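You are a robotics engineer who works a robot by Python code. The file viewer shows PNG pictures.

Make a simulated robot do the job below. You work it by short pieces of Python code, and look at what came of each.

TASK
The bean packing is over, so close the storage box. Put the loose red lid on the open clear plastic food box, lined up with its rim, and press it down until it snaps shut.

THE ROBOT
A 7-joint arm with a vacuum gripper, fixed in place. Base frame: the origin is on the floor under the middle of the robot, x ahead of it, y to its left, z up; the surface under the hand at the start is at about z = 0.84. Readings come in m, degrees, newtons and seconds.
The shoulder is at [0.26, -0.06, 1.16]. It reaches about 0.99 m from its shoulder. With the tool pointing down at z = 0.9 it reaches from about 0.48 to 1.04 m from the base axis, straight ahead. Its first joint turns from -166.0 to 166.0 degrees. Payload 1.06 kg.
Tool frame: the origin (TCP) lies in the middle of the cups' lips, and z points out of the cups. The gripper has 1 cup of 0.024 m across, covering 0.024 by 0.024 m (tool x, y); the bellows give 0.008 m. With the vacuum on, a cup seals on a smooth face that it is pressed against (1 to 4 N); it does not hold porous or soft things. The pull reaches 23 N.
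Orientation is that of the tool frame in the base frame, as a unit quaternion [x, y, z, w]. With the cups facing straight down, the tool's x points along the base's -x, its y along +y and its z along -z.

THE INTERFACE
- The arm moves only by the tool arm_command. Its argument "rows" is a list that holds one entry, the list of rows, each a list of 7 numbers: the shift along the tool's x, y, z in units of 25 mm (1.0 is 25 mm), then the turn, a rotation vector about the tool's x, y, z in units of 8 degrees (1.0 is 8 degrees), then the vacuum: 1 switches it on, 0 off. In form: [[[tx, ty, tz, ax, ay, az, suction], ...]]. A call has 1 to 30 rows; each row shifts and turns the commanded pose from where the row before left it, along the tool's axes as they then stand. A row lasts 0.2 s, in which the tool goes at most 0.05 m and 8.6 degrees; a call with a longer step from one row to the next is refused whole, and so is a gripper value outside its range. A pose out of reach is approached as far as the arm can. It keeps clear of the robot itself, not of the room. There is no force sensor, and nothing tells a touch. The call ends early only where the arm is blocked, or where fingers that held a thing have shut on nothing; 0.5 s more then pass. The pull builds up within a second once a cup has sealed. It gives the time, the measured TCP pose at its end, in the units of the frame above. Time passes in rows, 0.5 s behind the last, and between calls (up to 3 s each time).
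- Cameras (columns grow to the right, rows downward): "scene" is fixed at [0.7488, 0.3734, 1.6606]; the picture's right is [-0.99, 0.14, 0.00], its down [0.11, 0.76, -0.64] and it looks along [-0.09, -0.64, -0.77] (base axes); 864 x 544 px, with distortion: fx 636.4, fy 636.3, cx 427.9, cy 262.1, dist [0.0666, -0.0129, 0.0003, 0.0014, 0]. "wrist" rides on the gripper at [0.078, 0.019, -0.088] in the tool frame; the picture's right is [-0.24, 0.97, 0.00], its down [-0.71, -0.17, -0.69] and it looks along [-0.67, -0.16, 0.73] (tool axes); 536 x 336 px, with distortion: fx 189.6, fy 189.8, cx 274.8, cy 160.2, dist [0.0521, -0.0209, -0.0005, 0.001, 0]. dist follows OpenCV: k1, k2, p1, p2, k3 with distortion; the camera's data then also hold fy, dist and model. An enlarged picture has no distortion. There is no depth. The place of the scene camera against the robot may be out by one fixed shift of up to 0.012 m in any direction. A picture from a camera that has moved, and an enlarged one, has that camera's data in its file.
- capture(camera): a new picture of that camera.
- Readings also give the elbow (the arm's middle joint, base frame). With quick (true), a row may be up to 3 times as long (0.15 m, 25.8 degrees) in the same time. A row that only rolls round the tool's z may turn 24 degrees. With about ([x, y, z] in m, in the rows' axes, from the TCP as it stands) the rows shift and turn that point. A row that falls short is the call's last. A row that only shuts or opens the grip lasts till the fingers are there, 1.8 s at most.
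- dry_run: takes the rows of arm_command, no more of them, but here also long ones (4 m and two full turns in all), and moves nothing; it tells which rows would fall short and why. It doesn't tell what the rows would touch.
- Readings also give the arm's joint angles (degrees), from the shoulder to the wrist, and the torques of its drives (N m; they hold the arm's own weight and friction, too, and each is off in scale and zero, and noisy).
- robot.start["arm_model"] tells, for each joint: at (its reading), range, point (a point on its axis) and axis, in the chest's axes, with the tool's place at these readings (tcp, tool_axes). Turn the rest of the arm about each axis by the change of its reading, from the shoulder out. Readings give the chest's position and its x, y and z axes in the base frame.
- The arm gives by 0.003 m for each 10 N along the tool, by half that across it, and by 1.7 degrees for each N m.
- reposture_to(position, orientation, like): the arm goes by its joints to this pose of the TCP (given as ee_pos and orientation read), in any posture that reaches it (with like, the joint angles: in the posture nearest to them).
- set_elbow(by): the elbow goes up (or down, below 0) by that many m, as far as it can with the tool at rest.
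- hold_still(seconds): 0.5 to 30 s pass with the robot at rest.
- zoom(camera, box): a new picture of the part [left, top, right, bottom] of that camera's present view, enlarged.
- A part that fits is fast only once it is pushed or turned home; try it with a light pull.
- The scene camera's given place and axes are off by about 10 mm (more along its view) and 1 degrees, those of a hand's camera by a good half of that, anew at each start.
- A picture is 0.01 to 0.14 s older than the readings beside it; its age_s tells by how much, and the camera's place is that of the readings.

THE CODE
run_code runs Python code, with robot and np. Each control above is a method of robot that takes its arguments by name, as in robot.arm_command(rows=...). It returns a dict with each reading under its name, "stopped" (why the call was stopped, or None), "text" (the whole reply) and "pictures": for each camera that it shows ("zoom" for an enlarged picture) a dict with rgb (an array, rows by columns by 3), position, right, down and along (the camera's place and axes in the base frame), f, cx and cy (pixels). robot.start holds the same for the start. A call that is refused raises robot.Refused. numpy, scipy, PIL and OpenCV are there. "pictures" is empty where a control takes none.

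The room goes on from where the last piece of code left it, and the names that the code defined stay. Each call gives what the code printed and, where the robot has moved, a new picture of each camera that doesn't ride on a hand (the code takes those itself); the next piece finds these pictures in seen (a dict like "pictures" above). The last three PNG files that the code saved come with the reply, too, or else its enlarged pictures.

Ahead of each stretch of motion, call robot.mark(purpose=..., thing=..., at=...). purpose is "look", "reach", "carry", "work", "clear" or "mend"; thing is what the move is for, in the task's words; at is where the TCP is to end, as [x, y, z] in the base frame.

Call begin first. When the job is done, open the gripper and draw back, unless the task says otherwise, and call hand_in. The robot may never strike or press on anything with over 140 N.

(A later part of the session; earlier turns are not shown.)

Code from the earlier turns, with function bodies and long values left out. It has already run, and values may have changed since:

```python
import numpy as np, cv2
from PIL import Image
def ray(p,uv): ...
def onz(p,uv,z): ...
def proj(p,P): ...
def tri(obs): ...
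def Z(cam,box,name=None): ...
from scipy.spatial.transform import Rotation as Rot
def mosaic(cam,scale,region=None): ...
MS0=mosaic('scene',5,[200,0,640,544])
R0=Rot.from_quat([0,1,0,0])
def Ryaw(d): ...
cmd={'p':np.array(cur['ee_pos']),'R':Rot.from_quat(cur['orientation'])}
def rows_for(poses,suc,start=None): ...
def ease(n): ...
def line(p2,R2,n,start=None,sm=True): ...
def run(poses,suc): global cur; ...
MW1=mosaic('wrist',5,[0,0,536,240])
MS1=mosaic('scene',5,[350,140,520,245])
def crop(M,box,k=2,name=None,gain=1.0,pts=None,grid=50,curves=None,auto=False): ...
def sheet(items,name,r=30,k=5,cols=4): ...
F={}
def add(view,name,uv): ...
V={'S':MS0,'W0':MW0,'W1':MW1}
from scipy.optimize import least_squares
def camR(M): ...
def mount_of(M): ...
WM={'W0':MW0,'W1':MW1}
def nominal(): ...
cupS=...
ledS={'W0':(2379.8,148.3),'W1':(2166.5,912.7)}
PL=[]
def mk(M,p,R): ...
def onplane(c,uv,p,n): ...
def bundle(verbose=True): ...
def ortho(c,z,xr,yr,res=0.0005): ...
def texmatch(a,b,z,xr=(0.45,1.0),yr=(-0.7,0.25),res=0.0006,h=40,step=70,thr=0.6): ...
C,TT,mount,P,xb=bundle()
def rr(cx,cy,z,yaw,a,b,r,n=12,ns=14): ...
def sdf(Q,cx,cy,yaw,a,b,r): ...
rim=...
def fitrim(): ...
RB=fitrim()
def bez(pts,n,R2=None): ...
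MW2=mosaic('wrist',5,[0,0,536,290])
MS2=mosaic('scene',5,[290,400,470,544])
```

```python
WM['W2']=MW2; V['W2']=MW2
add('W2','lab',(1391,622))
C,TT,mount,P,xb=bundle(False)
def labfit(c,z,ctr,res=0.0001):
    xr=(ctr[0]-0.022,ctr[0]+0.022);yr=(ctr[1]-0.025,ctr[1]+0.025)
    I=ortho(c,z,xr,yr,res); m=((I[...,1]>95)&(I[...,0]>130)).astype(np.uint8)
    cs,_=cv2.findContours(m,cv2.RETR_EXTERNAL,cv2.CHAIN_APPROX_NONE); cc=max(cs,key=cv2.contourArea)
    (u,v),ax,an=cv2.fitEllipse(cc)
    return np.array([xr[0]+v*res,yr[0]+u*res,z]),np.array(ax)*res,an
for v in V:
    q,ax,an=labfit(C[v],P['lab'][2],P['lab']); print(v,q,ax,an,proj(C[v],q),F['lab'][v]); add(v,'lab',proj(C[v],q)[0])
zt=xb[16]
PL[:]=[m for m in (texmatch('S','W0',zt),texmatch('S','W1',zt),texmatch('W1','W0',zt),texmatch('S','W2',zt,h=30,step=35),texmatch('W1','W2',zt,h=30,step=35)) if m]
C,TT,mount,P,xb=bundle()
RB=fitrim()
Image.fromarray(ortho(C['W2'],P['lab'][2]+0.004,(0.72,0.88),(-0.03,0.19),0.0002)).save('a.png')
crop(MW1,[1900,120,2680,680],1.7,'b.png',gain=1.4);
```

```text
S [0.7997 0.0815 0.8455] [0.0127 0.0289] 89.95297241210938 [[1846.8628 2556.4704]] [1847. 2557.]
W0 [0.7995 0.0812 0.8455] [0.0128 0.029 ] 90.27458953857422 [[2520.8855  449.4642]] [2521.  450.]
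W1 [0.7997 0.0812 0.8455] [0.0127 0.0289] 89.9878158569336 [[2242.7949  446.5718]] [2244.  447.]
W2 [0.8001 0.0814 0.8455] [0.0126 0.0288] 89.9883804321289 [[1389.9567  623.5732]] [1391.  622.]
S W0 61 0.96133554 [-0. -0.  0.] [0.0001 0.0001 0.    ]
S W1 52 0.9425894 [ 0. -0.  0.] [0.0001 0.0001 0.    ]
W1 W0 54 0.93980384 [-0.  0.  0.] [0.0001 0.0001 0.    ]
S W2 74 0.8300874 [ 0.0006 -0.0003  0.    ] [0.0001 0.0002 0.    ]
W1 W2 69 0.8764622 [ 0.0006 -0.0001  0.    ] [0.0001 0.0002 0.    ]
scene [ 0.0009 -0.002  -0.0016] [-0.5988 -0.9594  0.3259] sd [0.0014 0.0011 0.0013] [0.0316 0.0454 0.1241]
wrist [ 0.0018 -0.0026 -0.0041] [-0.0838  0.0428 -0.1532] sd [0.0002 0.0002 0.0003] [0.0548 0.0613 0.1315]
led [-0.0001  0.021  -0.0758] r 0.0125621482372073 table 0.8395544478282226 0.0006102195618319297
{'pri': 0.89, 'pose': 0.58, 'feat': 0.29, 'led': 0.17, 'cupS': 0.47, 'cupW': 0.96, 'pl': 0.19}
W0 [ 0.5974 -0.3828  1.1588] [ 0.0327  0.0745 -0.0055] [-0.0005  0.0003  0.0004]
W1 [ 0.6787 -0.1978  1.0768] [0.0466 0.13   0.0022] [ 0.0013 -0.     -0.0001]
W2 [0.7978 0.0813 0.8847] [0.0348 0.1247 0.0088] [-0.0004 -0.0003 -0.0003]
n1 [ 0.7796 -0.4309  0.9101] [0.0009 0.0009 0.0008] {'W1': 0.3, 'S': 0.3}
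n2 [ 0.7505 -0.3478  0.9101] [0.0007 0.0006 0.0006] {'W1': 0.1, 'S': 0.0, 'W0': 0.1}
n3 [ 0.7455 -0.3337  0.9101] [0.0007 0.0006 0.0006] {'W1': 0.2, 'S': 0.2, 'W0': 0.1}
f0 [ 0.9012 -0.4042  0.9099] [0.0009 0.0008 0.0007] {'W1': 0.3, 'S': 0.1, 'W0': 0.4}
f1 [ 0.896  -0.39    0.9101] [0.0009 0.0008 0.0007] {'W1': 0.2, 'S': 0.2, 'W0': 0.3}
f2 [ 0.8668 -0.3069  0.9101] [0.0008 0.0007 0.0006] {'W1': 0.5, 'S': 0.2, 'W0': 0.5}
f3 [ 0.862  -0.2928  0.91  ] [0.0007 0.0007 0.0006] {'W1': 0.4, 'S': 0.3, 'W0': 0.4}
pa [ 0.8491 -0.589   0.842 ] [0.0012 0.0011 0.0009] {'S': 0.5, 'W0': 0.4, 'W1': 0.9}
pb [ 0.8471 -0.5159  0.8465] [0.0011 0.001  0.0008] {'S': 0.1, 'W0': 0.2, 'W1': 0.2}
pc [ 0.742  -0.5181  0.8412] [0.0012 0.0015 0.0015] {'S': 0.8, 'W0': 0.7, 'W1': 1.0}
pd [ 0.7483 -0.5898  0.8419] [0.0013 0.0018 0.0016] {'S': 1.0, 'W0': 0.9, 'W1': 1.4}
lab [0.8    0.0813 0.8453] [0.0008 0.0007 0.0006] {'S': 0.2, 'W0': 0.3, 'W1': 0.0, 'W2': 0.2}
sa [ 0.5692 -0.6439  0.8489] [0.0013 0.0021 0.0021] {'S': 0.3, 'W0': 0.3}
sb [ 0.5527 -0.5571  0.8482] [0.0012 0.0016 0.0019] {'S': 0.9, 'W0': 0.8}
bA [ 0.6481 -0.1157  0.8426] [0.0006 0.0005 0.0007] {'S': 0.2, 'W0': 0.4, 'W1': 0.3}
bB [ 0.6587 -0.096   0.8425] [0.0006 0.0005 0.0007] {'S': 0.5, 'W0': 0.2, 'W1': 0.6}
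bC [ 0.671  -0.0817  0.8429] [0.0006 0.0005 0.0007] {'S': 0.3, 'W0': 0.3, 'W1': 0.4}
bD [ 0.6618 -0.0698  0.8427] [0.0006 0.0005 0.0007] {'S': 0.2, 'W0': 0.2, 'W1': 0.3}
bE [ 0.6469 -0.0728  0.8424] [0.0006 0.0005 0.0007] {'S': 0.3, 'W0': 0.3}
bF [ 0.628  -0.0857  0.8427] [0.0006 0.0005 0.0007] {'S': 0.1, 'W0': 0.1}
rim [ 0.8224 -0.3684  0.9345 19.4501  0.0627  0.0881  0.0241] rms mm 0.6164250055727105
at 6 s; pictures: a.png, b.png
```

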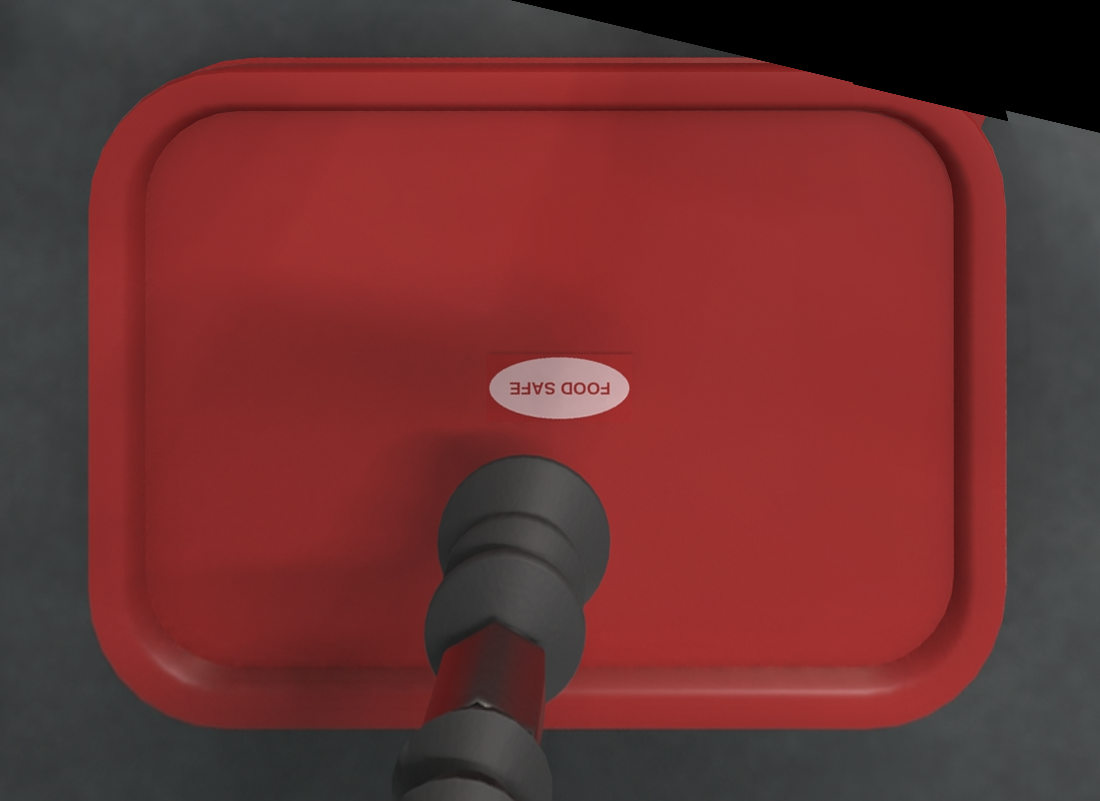

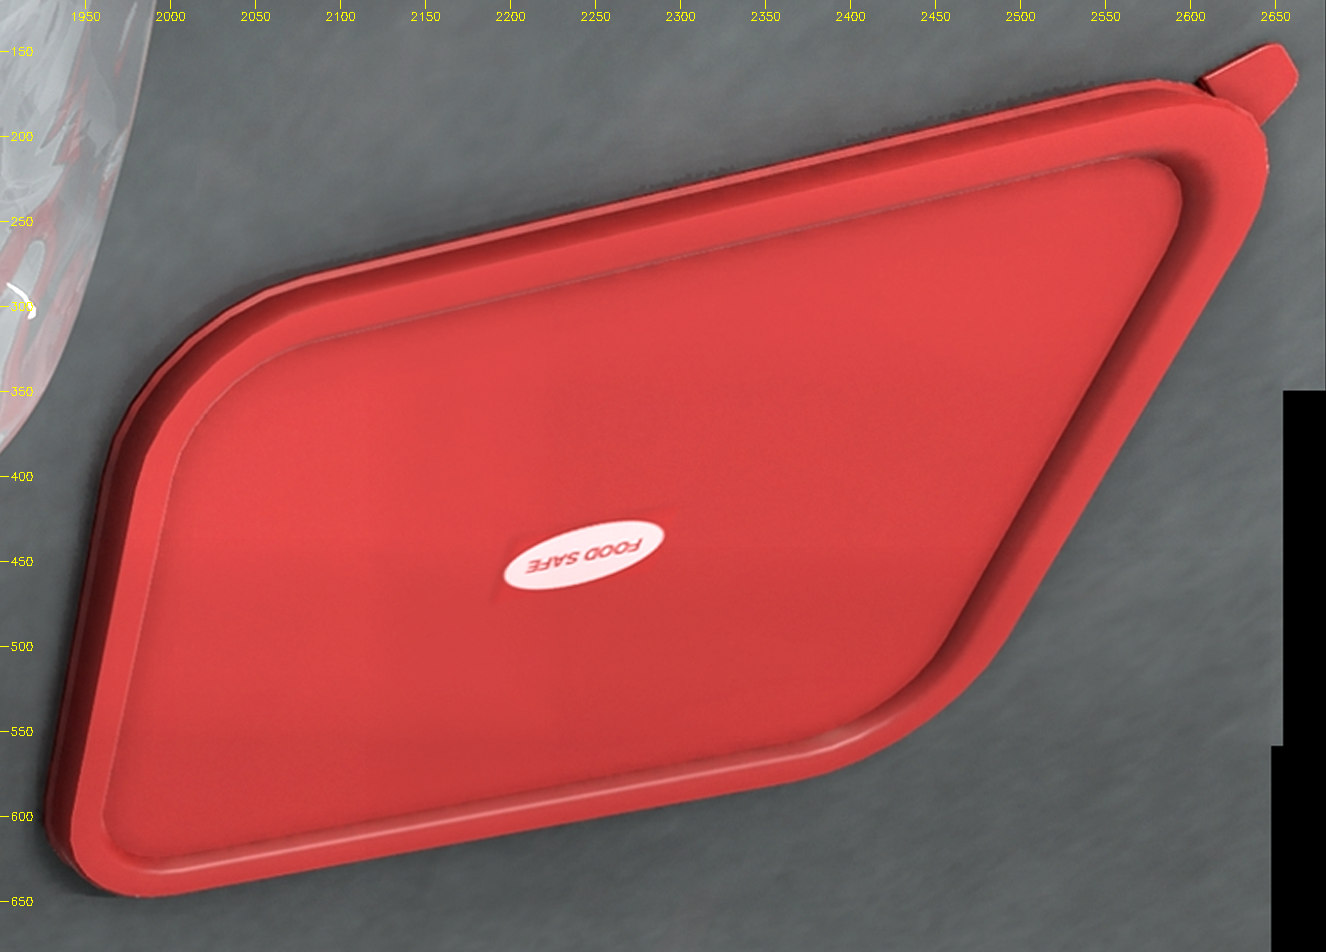

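```python
def redcontour(M,step=12,box=None):
    I=M['rgb'].astype(np.float32); s=(I[...,0]-I[...,1])
    m=((s>30)&(I[...,0]>1.5*I[...,1])).astype(np.uint8)
    m=cv2.morphologyEx(m,cv2.MORPH_OPEN,np.ones((3,3)))
    cs,_=cv2.findContours(m,cv2.RETR_EXTERNAL,cv2.CHAIN_APPROX_NONE); cc=max(cs,key=cv2.contourArea)[:,0]
    blk=cv2.dilate((M['rgb'].max(2)==0).astype(np.uint8),np.ones((15,15)))
    from scipy.ndimage import map_coordinates as mc
    out=[]
    for i in range(0,len(cc),step):
        p=cc[i].astype(float)
        if blk[cc[i,1],cc[i,0]] or p[0]>I.shape[1]-8 or p[1]<8: continue
        t=cc[(i+6)%len(cc)]-cc[i-6]; n=np.array([-t[1],t[0]],float); n/=np.linalg.norm(n)+1e-9
        d=np.linspace(-3,3,25); v=mc(s,[p[1]+d*n[1],p[0]+d*n[0]],order=1)
        if v[0]<v[-1]: v=v[::-1];n=-n
        h=(v[0]+v[-1])/2; j=np.argmax(v<h)
        if j==0: continue
        out.append(p+n*(d[j-1]+(v[j-1]-h)/(v[j-1]-v[j])*0.25))
    return np.array(out)
LC={v:redcontour(V[v]) for v in V}
def lidres(c,uv,p,R,sh):
    # p: centre of the lid's underside plane; sh: a,b,r,h,flare,hf
    a,b,r,h,fl,hf=sh; n=R.apply([0,0,1]); o=[]
    for z,e in((h,0),(hf,fl),(0,fl)):
        q=R.inv().apply(onplane(c,uv,p+n*z,n)-p); o.append(sdf(q,0,0,0,a+e,b+e,r+e))
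    return np.min(o,0)*1000
f=lambda x:np.r_[np.concatenate([lidres(C[v],LC[v],np.r_[x[:2],xb[16]],Rot.from_euler('z',x[2],degrees=True),x[3:]) for v in V]),(x[8]-0.0015)/0.001]
o=least_squares(f,[0.8,0.08,0,0.0655,0.091,0.027,0.01,0.001,0.0015],x_scale=[1e-3,1e-3,1]+[1e-3]*6,loss='cauchy',f_scale=0.3)
LD=o.x;print(LD,np.median(np.abs(o.fun)))
```

```text
[0.7998 0.0794 0.0174 0.0662 0.092  0.0284 0.0095 0.0012 0.0028] 0.06894678145708856
at 6 s; pictures: none, as the robot has not moved
```

```python
cmd['p']=TT['W2'][0].copy()
robot.mark(purpose='reach',thing='red lid',at=[0.7998,0.0794,0.8415])
g=np.array([0.7998,0.0794,0.8415])
ps=[np.array([0.7987,0.0804,0.875]),np.array([0.7996,0.0796,0.861]),g+[0,0,0.010],g+[0,0,0.005],g+[0,0,0.002],g,g,g]
r=run([(p,R0) for p in ps],[0,0,0,1,1,1,1,1])
MW3=mosaic('wrist',5,[0,0,536,290])
Image.fromarray(MW3['rgb'][:1450]).resize((1340,725)).save('a.png')
```

```text
t: 7.5
ee_pos: [0.8002, 0.0788, 0.8456]
orientation: [-0.001, 1.0, 0.0, 0.002]
joint angles: [-18.2, 55.1, 4.2, 101.6, -9.2, 23.3, 29.2]
joint torques: [0.93, -13.48, 1.6, -1.17, 0.39, -0.16, 0.0]
elbow: [0.6044, 0.0559, 1.3636]
joints allow a turn about the tool's z of: [190.0, -250.0]
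chest position: [0.2605, -0.0, 1.1599]
chest axes: [[1.0, 0.0, -0.0006], [0.0, 1.0, 0.0], [0.0006, 0.0, 1.0]]
cmd [0.7998 0.0794 0.8415] stopped None
at 8 s; pictures: scene, a.png
```

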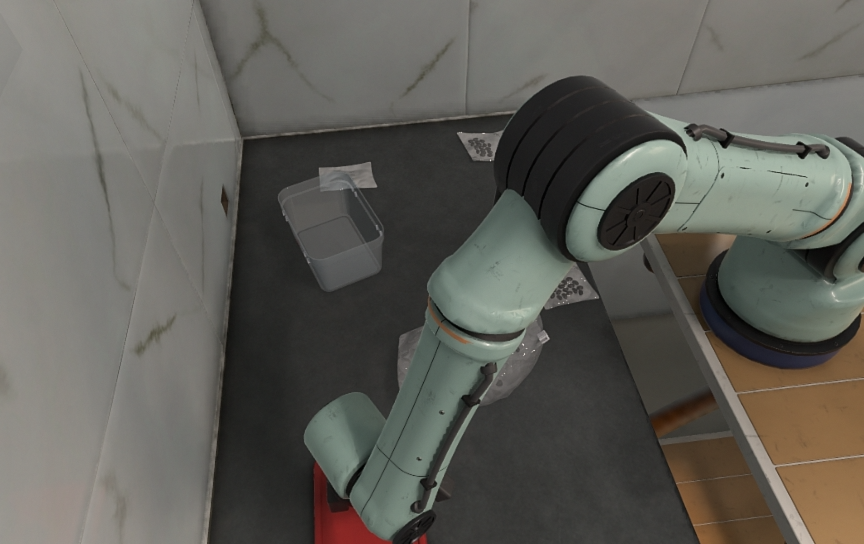

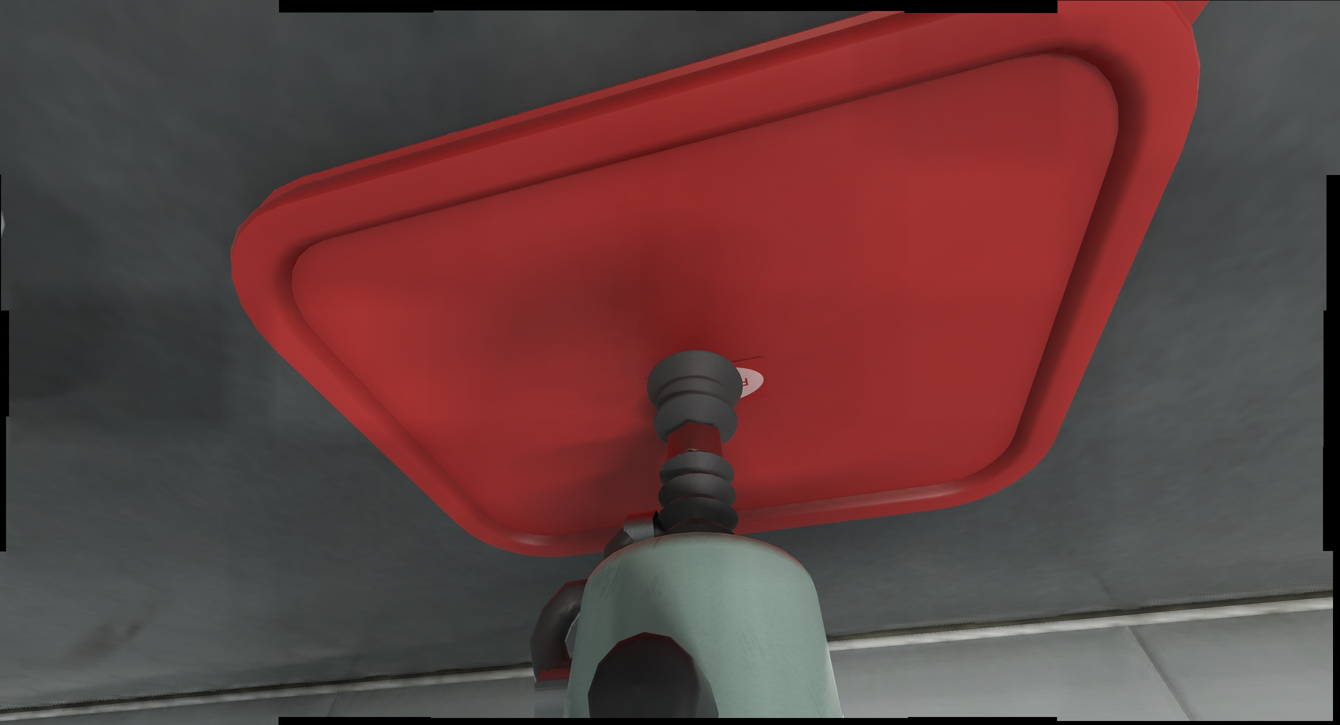

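```python
robot.mark(purpose='carry',thing='red lid',at=[0.823,-0.369,0.94])
r=run(line([0.7998,0.0794,0.895],R0,5),1)
MW4=mosaic('wrist',5,[0,0,536,290])
Image.fromarray(MW4['rgb'][:1450]).resize((1340,725)).save('a.png')
def inhand(M,sh=None):
    sh=LD[3:] if sh is None else sh
    c=mk(M,R0.apply(mount[0]),R0*mount[1]); uv=redcontour(M)
    f=lambda x:lidres(c,uv,x[:3],Rot.from_rotvec(x[3:]),sh)
    o=least_squares(f,[0,0,-0.006,0,0,0],x_scale=[1e-3]*3+[1e-2]*3,loss='cauchy',f_scale=0.2)
    print('lid in hand',o.x[:3],np.degrees(o.x[3:]),np.median(np.abs(o.fun)));return o.x
H3=inhand(MW3);H4=inhand(MW4)
print(MW3['position']-R0.apply([0.078,0.0195,-0.088]),MW4['position']-R0.apply([0.078,0.0195,-0.088]))
```

```text
t: 8.9
ee_pos: [0.7989, 0.079, 0.8953]
orientation: [-0.001, 1.0, -0.001, 0.001]
joint angles: [-16.8, 49.1, 6.1, 103.9, -10.5, 27.3, 30.2]
joint torques: [0.81, -17.32, 0.78, -2.11, 0.29, 0.36, 0.05]
elbow: [0.5824, 0.0438, 1.4041]
joints allow a turn about the tool's z of: [190.0, -250.0]
chest position: [0.2608, -0.0, 1.1598]
chest axes: [[1.0, 0.0, -0.0009], [0.0, 1.0, 0.0], [0.0009, 0.0, 1.0]]
cmd [0.7998 0.0794 0.895 ] stopped None
lid in hand [ 0.0003  0.0011 -0.0053] [0.0677 0.1771 0.0381] 0.03563320486146479
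lid in hand [ 0.0003  0.0011 -0.0052] [ 0.0127 -0.1003  0.0425] 0.040842209311236014
[0.7992 0.0797 0.8444] [0.7984 0.0785 0.895 ]
at 9 s; pictures: scene, a.png
```

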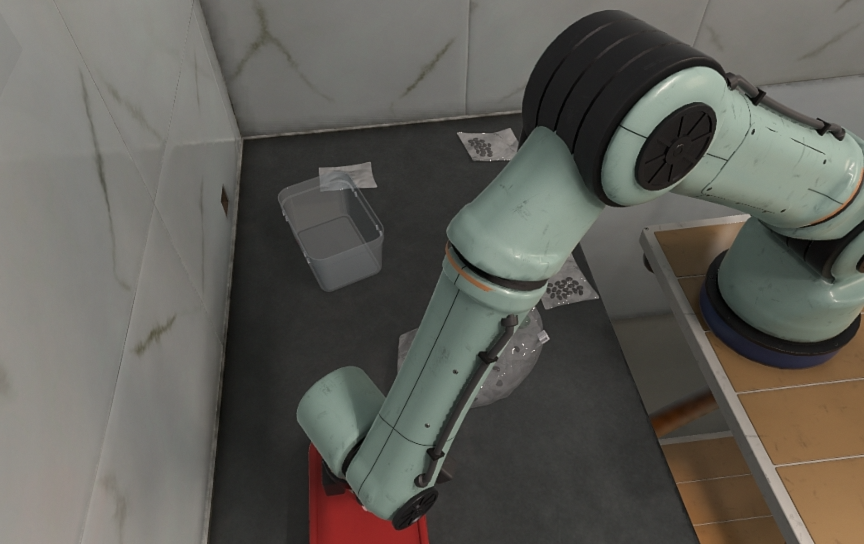

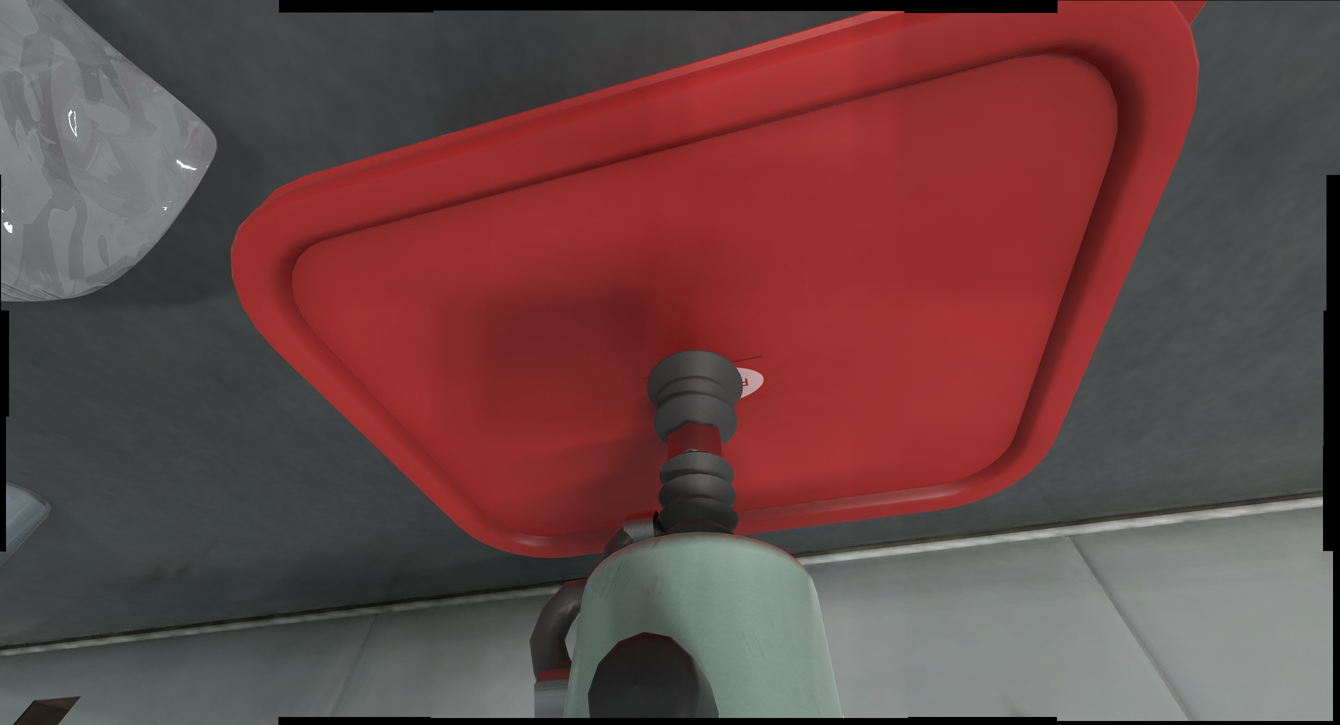

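```python
cmd['p']=np.array([0.7990,0.0786,0.895])
Rb=Ryaw(19.35)
ps=bez([[0.80,0.05,1.0],[0.82,-0.36,1.03],[0.8233,-0.370,0.956]],17,Rb)
print(np.array([p for p,_ in ps]))
print(robot.dry_run(rows=[rows_for(ps,1)])['text'])
r=run(ps,1)
MW5=mosaic('wrist',5,[0,0,536,290])
MS5=mosaic('scene',5,[250,100,420,305])
Image.fromarray(MW5['rgb'][:1450]).resize((1340,725)).save('a.png')
crop(MS5,[1300,600,2000,1500],1.5,'b.png',gain=1.4)
H5=inhand(MW5)
```

```text
[[ 0.7992  0.0737  0.9068]
 [ 0.7999  0.0572  0.9262]
 [ 0.8012  0.0308  0.9442]
 [ 0.8026  0.0018  0.9577]
 [ 0.804  -0.0283  0.9683]
 [ 0.8056 -0.0592  0.9767]
 [ 0.8071 -0.0904  0.9835]
 [ 0.8087 -0.1219  0.9888]
 [ 0.8103 -0.1537  0.9927]
 [ 0.812  -0.1855  0.9954]
 [ 0.8137 -0.2174  0.9968]
 [ 0.8154 -0.2494  0.9966]
 [ 0.8172 -0.2813  0.9947]
 [ 0.819  -0.3129  0.9902]
 [ 0.821  -0.3436  0.9814]
 [ 0.8226 -0.3647  0.9674]
 [ 0.8233 -0.37    0.956 ]]
every row is in reach
t: 12.8
ee_pos: [0.826, -0.3686, 0.9569]
orientation: [-0.166, 0.986, 0.001, 0.004]
joint angles: [33.2, 51.3, 16.2, 86.2, -17.7, 44.7, -29.3]
joint torques: [0.72, -18.39, 1.11, -1.65, 0.52, 0.19, 0.07]
elbow: [0.5537, -0.243, 1.3875]
joints allow a turn about the tool's z of: [240.0, -170.0]
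chest position: [0.2602, -0.0007, 1.1599]
chest axes: [[1.0, -0.0001, -0.0008], [0.0001, 1.0, 0.0005], [0.0008, -0.0005, 1.0]]
cmd [ 0.8233 -0.37    0.956 ] stopped None
lid in hand [ 0.0003  0.0012 -0.0055] [-0.0007 -0.074   0.0379] 0.042860413239777934
at 13 s; pictures: scene, a.png, b.png
```

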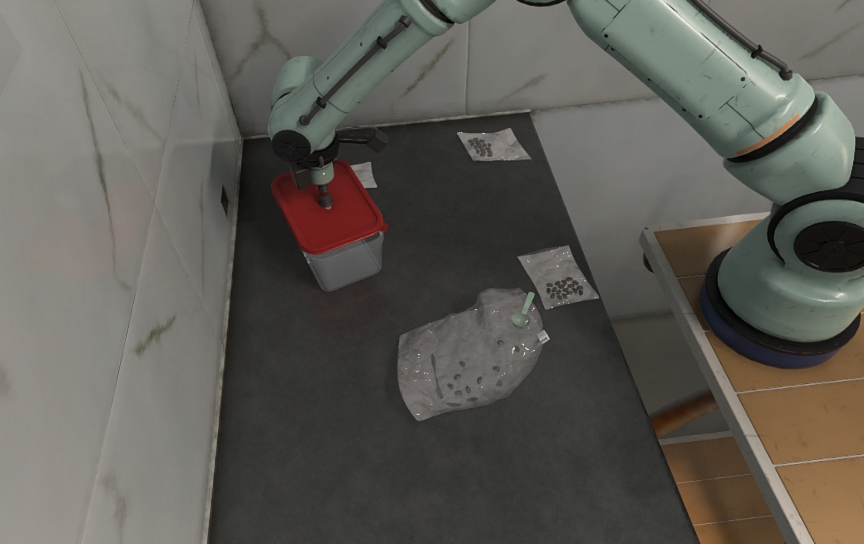

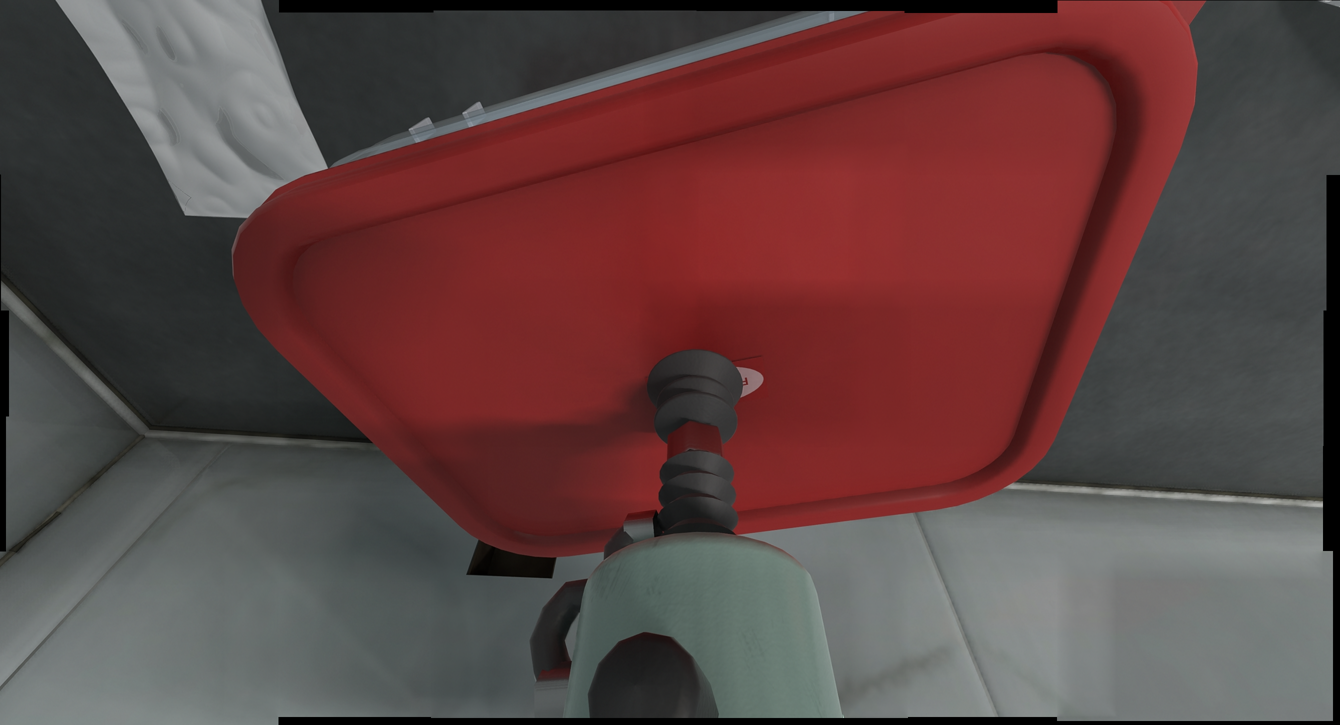

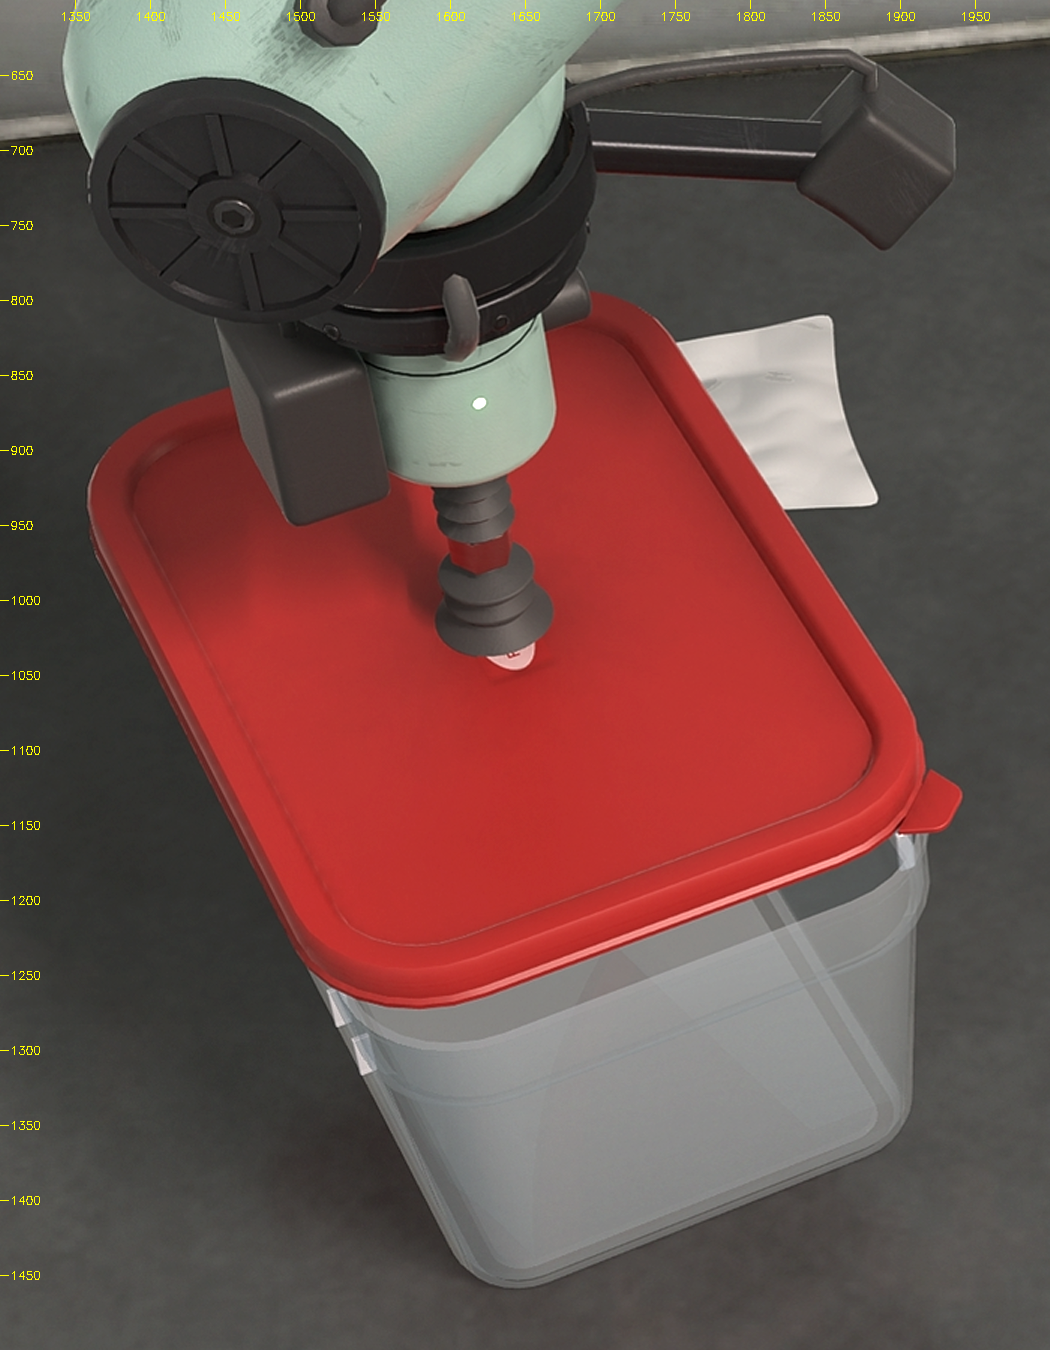

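```python
WM['W5']=MW5
def ledfit(M,uv):
    x,y=int(uv[0]),int(uv[1]); I=M['rgb'][y-12:y+13,x-12:x+13].astype(float); m=(I[...,0]>200)
    yy,xx=np.nonzero(m); return (x-12+xx.mean(),y-12+yy.mean())
ledS['W0']=ledfit(MS0,ledS['W0']);ledS['W1']=ledfit(MS1,ledS['W1']);ledS['W5']=ledfit(MS5,(1619.5,868.7));print(ledS)
add('W5','pa',(371,429))
cupS['W5']=np.array([(435.5,620),(553.5,611),(498,656)])/1.5+[1300,600]
C,TT,mount,P,xb=bundle(False)
zt=xb[16]
PL[:]=PL[:5]+[m for m in (texmatch('W1','W5',zt,h=25,step=25,thr=0.75),texmatch('W0','W5',zt,h=25,step=25,thr=0.75),texmatch('S','W5',zt,h=25,step=25,thr=0.75)) if m]
C,TT,mount,P,xb=bundle()
rim['S']=rim['S'][:17]
RB=fitrim()
f=lambda x:np.r_[np.concatenate([lidres(C[v],LC[v],np.r_[x[:2],xb[16]],Rot.from_euler('z',x[2],degrees=True),x[3:]) for v in LC]),(x[8]-0.0015)/0.001]
LD=least_squares(f,LD,x_scale=[1e-3,1e-3,1]+[1e-3]*6,loss='cauchy',f_scale=0.3).x;print(LD)
H5=inhand(MW5)
p5,R5=TT['W5']; Rw=R5*R0.inv()
lp=p5+Rw.apply(H5[:3]); lR=Rw*Rot.from_rotvec(H5[3:])
print('lid by wrist',lp,np.degrees(lR.as_euler('xyz')))
bc=np.mean([P[k] for k in('n1','n2','f1','f2')],0); d=(P['f3']-P['f0'])+(P['n3']-P['n1']); byaw=np.degrees(np.arctan2(-d[0],d[1]));print('box',bc,byaw)
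def lidscene(M,p0,fixz=True):
    uv=redcontour(M,4)
    if fixz: g=lambda x:(np.r_[x[:2],p0[2]],Rot.from_euler('z',x[2],degrees=True)*Rot.from_euler('xyz',[*lR.as_euler('xyz')[:2],0])); x0=[p0[0],p0[1],19.3]; xs=[1e-3,1e-3,1]
    else: g=lambda x:(x[:3],Rot.from_euler('xyz',x[3:],degrees=True)); x0=[*p0,0,0,19.3]; xs=[1e-3]*3+[1]*3
    o=least_squares(lambda x:lidres(C['S'],uv,*g(x),LD[3:]),x0,x_scale=xs,loss='cauchy',f_scale=0.2)
    print('lid by scene',o.x,np.median(np.abs(o.fun)));return o.x
lidscene(MS5,lp);lidscene(MS5,lp,False)
crop(MW5,[600,0,1900,400],1,'a.png',gain=1.5,curves=[proj(C['W5'],rr(*RB))],pts=proj(C['W5'],np.array([P['n1'],P['n2']])));
```

```text
{'W0': (np.float64(2379.5538461538463), np.float64(148.12307692307692)), 'W1': (np.float64(2166.578125), np.float64(912.65625)), 'W5': (np.float64(1619.5), np.float64(868.5))}
W1 W5 79 0.9117057 [0.0009 0.0012 0.    ] [0.0004 0.001  0.    ]
W0 W5 78 0.9081512 [0.001  0.0012 0.    ] [0.0004 0.001  0.    ]
S W5 79 0.92196715 [0.001  0.0011 0.    ] [0.0005 0.0011 0.    ]
scene [-0.     -0.0017 -0.002 ] [-0.6088 -0.9934  0.3849] sd [0.0013 0.001  0.0011] [0.0202 0.0315 0.1093]
wrist [ 0.0017 -0.0026 -0.004 ] [-0.0986  0.0481 -0.24  ] sd [0.0002 0.0002 0.0003] [0.046  0.0537 0.1167]
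led [-0.0001  0.021  -0.0758] r 0.012520073339558565 table 0.8395940108493843 0.0004996822359245855
{'pri': 0.85, 'pose': 0.65, 'feat': 0.32, 'led': 0.19, 'cupS': 0.52, 'cupW': 1.03, 'pl': 0.22}
W0 [ 0.5977 -0.3824  1.1587] [ 0.0291  0.0269 -0.0124] [-0.0002  0.0006  0.0004]
W1 [ 0.6787 -0.1975  1.0768] [ 0.0472  0.0869 -0.0039] [ 0.0014  0.0001 -0.0001]
W2 [0.7976 0.0815 0.8848] [0.0353 0.0869 0.0018] [-0.0006 -0.0001 -0.0003]
W5 [ 0.8261 -0.3695  0.9569] [ 0.1003 -0.3277 19.1406] [-0.0002 -0.0005 -0.    ]
n1 [ 0.78   -0.4304  0.9102] [0.0006 0.0009 0.0008] {'W1': 0.3, 'S': 0.3}
n2 [ 0.7508 -0.3474  0.9102] [0.0005 0.0005 0.0006] {'W1': 0.1, 'S': 0.0, 'W0': 0.1}
n3 [ 0.7458 -0.3333  0.9102] [0.0005 0.0005 0.0006] {'W1': 0.2, 'S': 0.2, 'W0': 0.0}
f0 [ 0.9015 -0.4036  0.91  ] [0.0007 0.0007 0.0006] {'W1': 0.2, 'S': 0.2, 'W0': 0.4}
f1 [ 0.8963 -0.3895  0.9102] [0.0006 0.0007 0.0006] {'W1': 0.3, 'S': 0.3, 'W0': 0.3}
f2 [ 0.8671 -0.3065  0.9101] [0.0006 0.0006 0.0006] {'W1': 0.5, 'S': 0.2, 'W0': 0.5}
f3 [ 0.8622 -0.2923  0.9101] [0.0006 0.0006 0.0006] {'W1': 0.5, 'S': 0.4, 'W0': 0.4}
pa [ 0.8495 -0.5886  0.8421] [0.0009 0.001  0.0008] {'S': 0.6, 'W0': 0.7, 'W1': 1.1, 'W5': 0.4}
pb [ 0.8475 -0.5154  0.8466] [0.0008 0.0009 0.0007] {'S': 0.2, 'W0': 0.2, 'W1': 0.2}
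pc [ 0.7426 -0.5176  0.8413] [0.0009 0.0014 0.0015] {'S': 0.8, 'W0': 0.7, 'W1': 1.1}
pd [ 0.7489 -0.5893  0.842 ] [0.001  0.0017 0.0016] {'S': 0.9, 'W0': 0.9, 'W1': 1.4}
lab [0.7999 0.0815 0.8453] [0.0008 0.0006 0.0005] {'S': 0.3, 'W0': 0.3, 'W1': 0.0, 'W2': 0.3}
sa [ 0.57   -0.6436  0.849 ] [0.001  0.0021 0.0021] {'S': 0.3, 'W0': 0.3}
sb [ 0.5534 -0.5568  0.8483] [0.0009 0.0016 0.0019] {'S': 0.9, 'W0': 0.8}
bA [ 0.6483 -0.1155  0.8426] [0.0005 0.0005 0.0006] {'S': 0.3, 'W0': 0.4, 'W1': 0.3}
bB [ 0.6588 -0.0958  0.8424] [0.0006 0.0005 0.0006] {'S': 0.4, 'W0': 0.2, 'W1': 0.6}
bC [ 0.6712 -0.0816  0.8429] [0.0006 0.0005 0.0006] {'S': 0.2, 'W0': 0.3, 'W1': 0.4}
bD [ 0.662  -0.0697  0.8427] [0.0006 0.0005 0.0006] {'S': 0.1, 'W0': 0.2, 'W1': 0.3}
bE [ 0.647  -0.0727  0.8424] [0.0006 0.0005 0.0006] {'S': 0.4, 'W0': 0.4}
bF [ 0.6281 -0.0856  0.8427] [0.0006 0.0005 0.0006] {'S': 0.2, 'W0': 0.2}
rim [ 0.8231 -0.3681  0.9342 19.5567  0.0629  0.0882  0.0245] rms mm 0.6102828493521938
[0.7997 0.0795 0.0785 0.0662 0.0919 0.0283 0.0095 0.0012 0.0027]
lid in hand [ 0.0004  0.0011 -0.0055] [-0.0105 -0.0292  0.1005] 0.041876083965459304
lid by wrist [ 0.8262 -0.3682  0.9514] [ 0.0332 -0.3675 19.241 ]
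box [ 0.8235 -0.3684  0.9102] 19.427969026242838
lid by scene [ 0.8261 -0.3674 19.2453] 0.21694595881171022
lid by scene [ 0.8261 -0.3659  0.953  -0.0005 -0.5406 19.246 ] 0.10462314660205849
at 13 s; pictures: a.png
```

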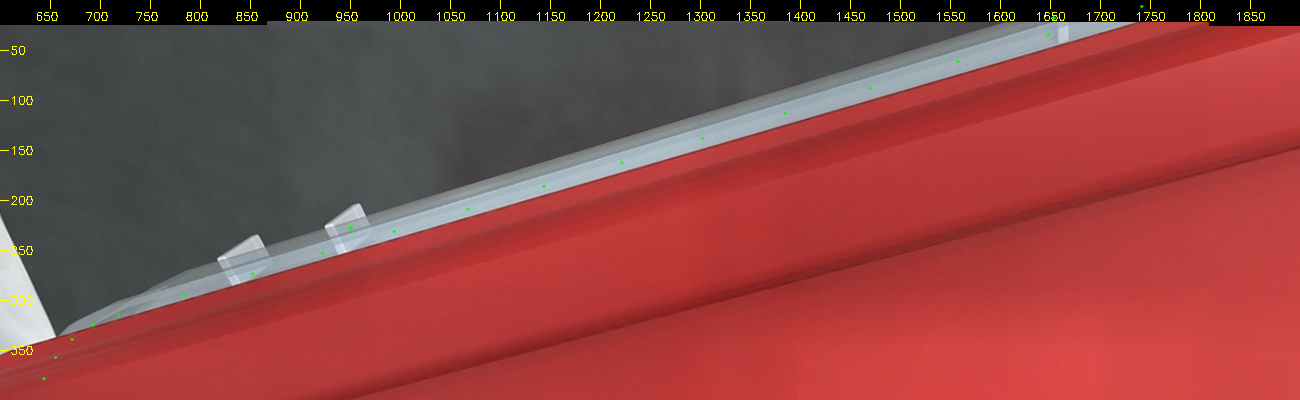

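```python
cmd['p'],cmd['R']=TT['W5'][0].copy(),TT['W5'][1]
Rb=Ryaw(19.35)
tg=np.array([0.8234,-0.3698,0.9392])
robot.mark(purpose='carry',thing='red lid',at=[float(v) for v in tg])
ps=[(np.array([0.8244,-0.3697,0.953]),Rb),(np.r_[tg[:2],0.947],Rb),(np.r_[tg[:2],0.942],Rb),(tg,Rb)]
r=run(ps,1)
def check(tag=''):
    MS=mosaic('scene',5,[250,120,420,305]); MW=mosaic('wrist',5,[60,0,500,240])
    H=inhand(MW)
    cp=MW['position']-Rb.apply([0.078,0.0195,-0.088]); print('tcp by cam reading',cp,'ee',MW['ee'])
    pe=(cp+MW['ee'])/2
    l=ledfit(MS,proj(C['S'],pe+Rb.apply(xb[12:15]))[0]); print('led',l)
    uv=redcontour(MS,4)
    g=lambda x:(np.r_[x[0],-0.3678,x[1]],Rot.from_euler('xyz',x[2:],degrees=True))
    o=least_squares(lambda x:lidres(C['S'],uv,*g(x),LD[3:]),[0.8234,pe[2]-0.0055,0,0,19.4],x_scale=[1e-3,1e-3,1,1,1],loss='cauchy',f_scale=0.2)
    print('lid by scene (y fixed): x,z,rx,ry,yaw',o.x,np.median(np.abs(o.fun)))
    Image.fromarray(MW['rgb'][:1200]).resize((1340,600)).save('a.png')
    crop(MS,[1320,760,2000,1480],1.7,'b.png',gain=1.4)
    return MS,MW
MS6,MW6=check()
```

```text
t: 14.0
ee_pos: [0.8222, -0.3711, 0.937]
orientation: [-0.171, 0.985, -0.002, -0.003]
joint angles: [32.7, 52.8, 15.3, 86.6, -18.5, 43.2, -29.2]
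joint torques: [0.96, -17.78, 1.0, -1.61, 0.43, 0.23, 0.06]
elbow: [0.5604, -0.2441, 1.3792]
joints allow a turn about the tool's z of: [240.0, -170.0]
chest position: [0.2602, -0.0006, 1.1599]
chest axes: [[1.0, 0.0, -0.0009], [0.0, 1.0, 0.0005], [0.0009, -0.0005, 1.0]]
cmd [ 0.8234 -0.3698  0.9392] stopped None
lid in hand [ 0.0004  0.0011 -0.0056] [-0.0322 -0.0755  0.0918] 0.035853929257841435
tcp by cam reading [ 0.8218 -0.3703  0.9384] ee [ 0.8222 -0.3711  0.937 ]
led (np.float64(1637.6315789473683), np.float64(913.578947368421))
lid by scene (y fixed): x,z,rx,ry,yaw [ 0.8227  0.9336 -0.2851  0.1782 19.7988] 0.1460645306580917
at 14 s; pictures: scene, a.png, b.png
```

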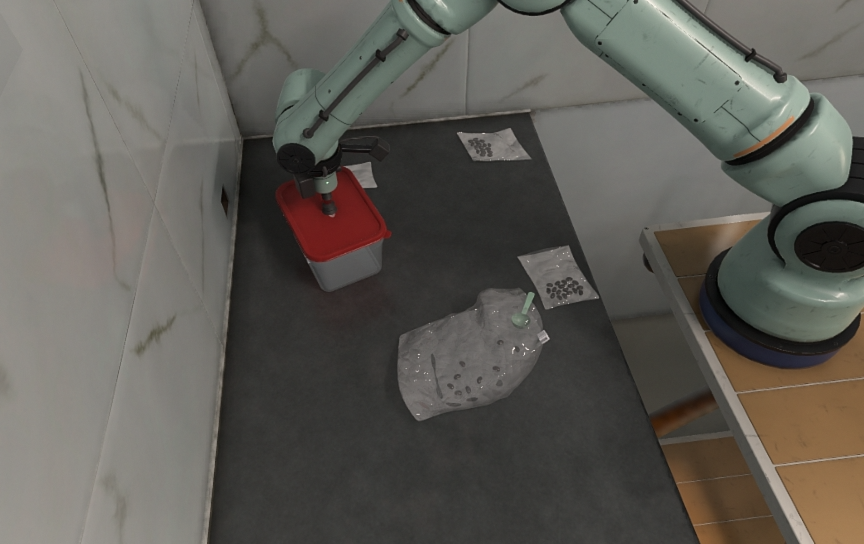

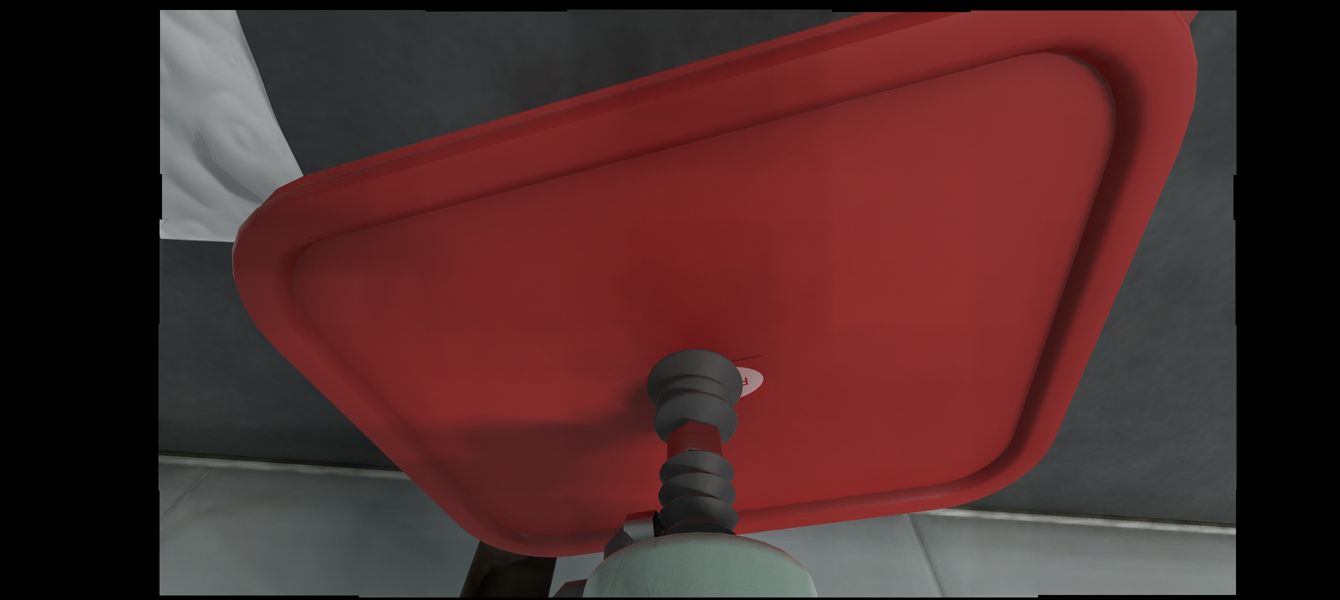

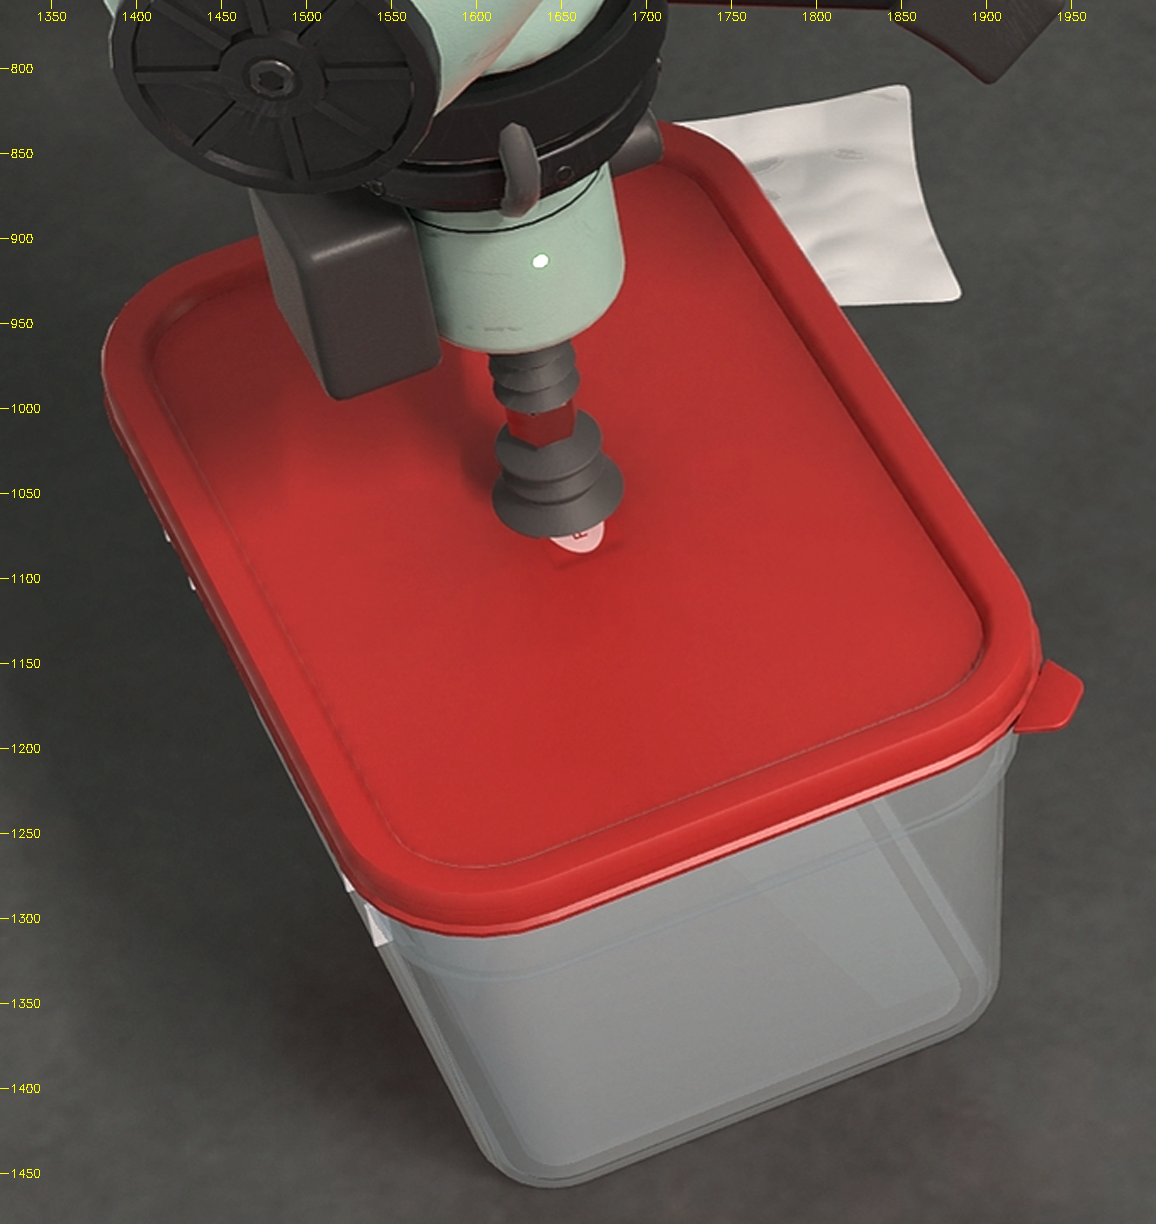

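```python
cmd['p']=np.array([0.8226,-0.3702,0.9387]); cmd['R']=Rot.from_euler('xyz',[-0.15,0.2,19.65],degrees=True)*R0
robot.mark(purpose='work',thing='red lid',at=[0.8234,-0.3698,0.931])
ps=[(np.r_[tg[:2],z],Rb) for z in(0.9365,0.934,0.931,0.928,0.925,0.922,0.922)]
r=run(ps,1)
MS7,MW7=check()
```

```text
t: 15.5
ee_pos: [0.8244, -0.3692, 0.9289]
orientation: [-0.166, 0.986, 0.001, 0.0]
joint angles: [32.7, 53.8, 15.3, 86.2, -18.3, 42.5, -29.0]
joint torques: [1.42, -4.63, 0.14, 3.12, 0.99, -0.3, 0.0]
elbow: [0.5646, -0.2469, 1.3744]
joints allow a turn about the tool's z of: [240.0, -170.0]
chest position: [0.2607, 0.0008, 1.1596]
chest axes: [[1.0, 0.0, -0.0003], [0.0, 1.0, 0.0], [0.0003, 0.0, 1.0]]
cmd [ 0.8234 -0.3698  0.922 ] stopped None
lid in hand [ 0.0004  0.0011 -0.0026] [-0.0841 -0.1019  0.0952] 0.03399360084385336
tcp by cam reading [ 0.8228 -0.3689  0.9285] ee [ 0.8244 -0.3692  0.9289]
led (np.float64(1639.2), np.float64(935.075))
lid by scene (y fixed): x,z,rx,ry,yaw [ 0.8236  0.9273 -0.1487 -0.1721 19.3297] 0.183705018078675
at 16 s; pictures: scene, a.png, b.png
```

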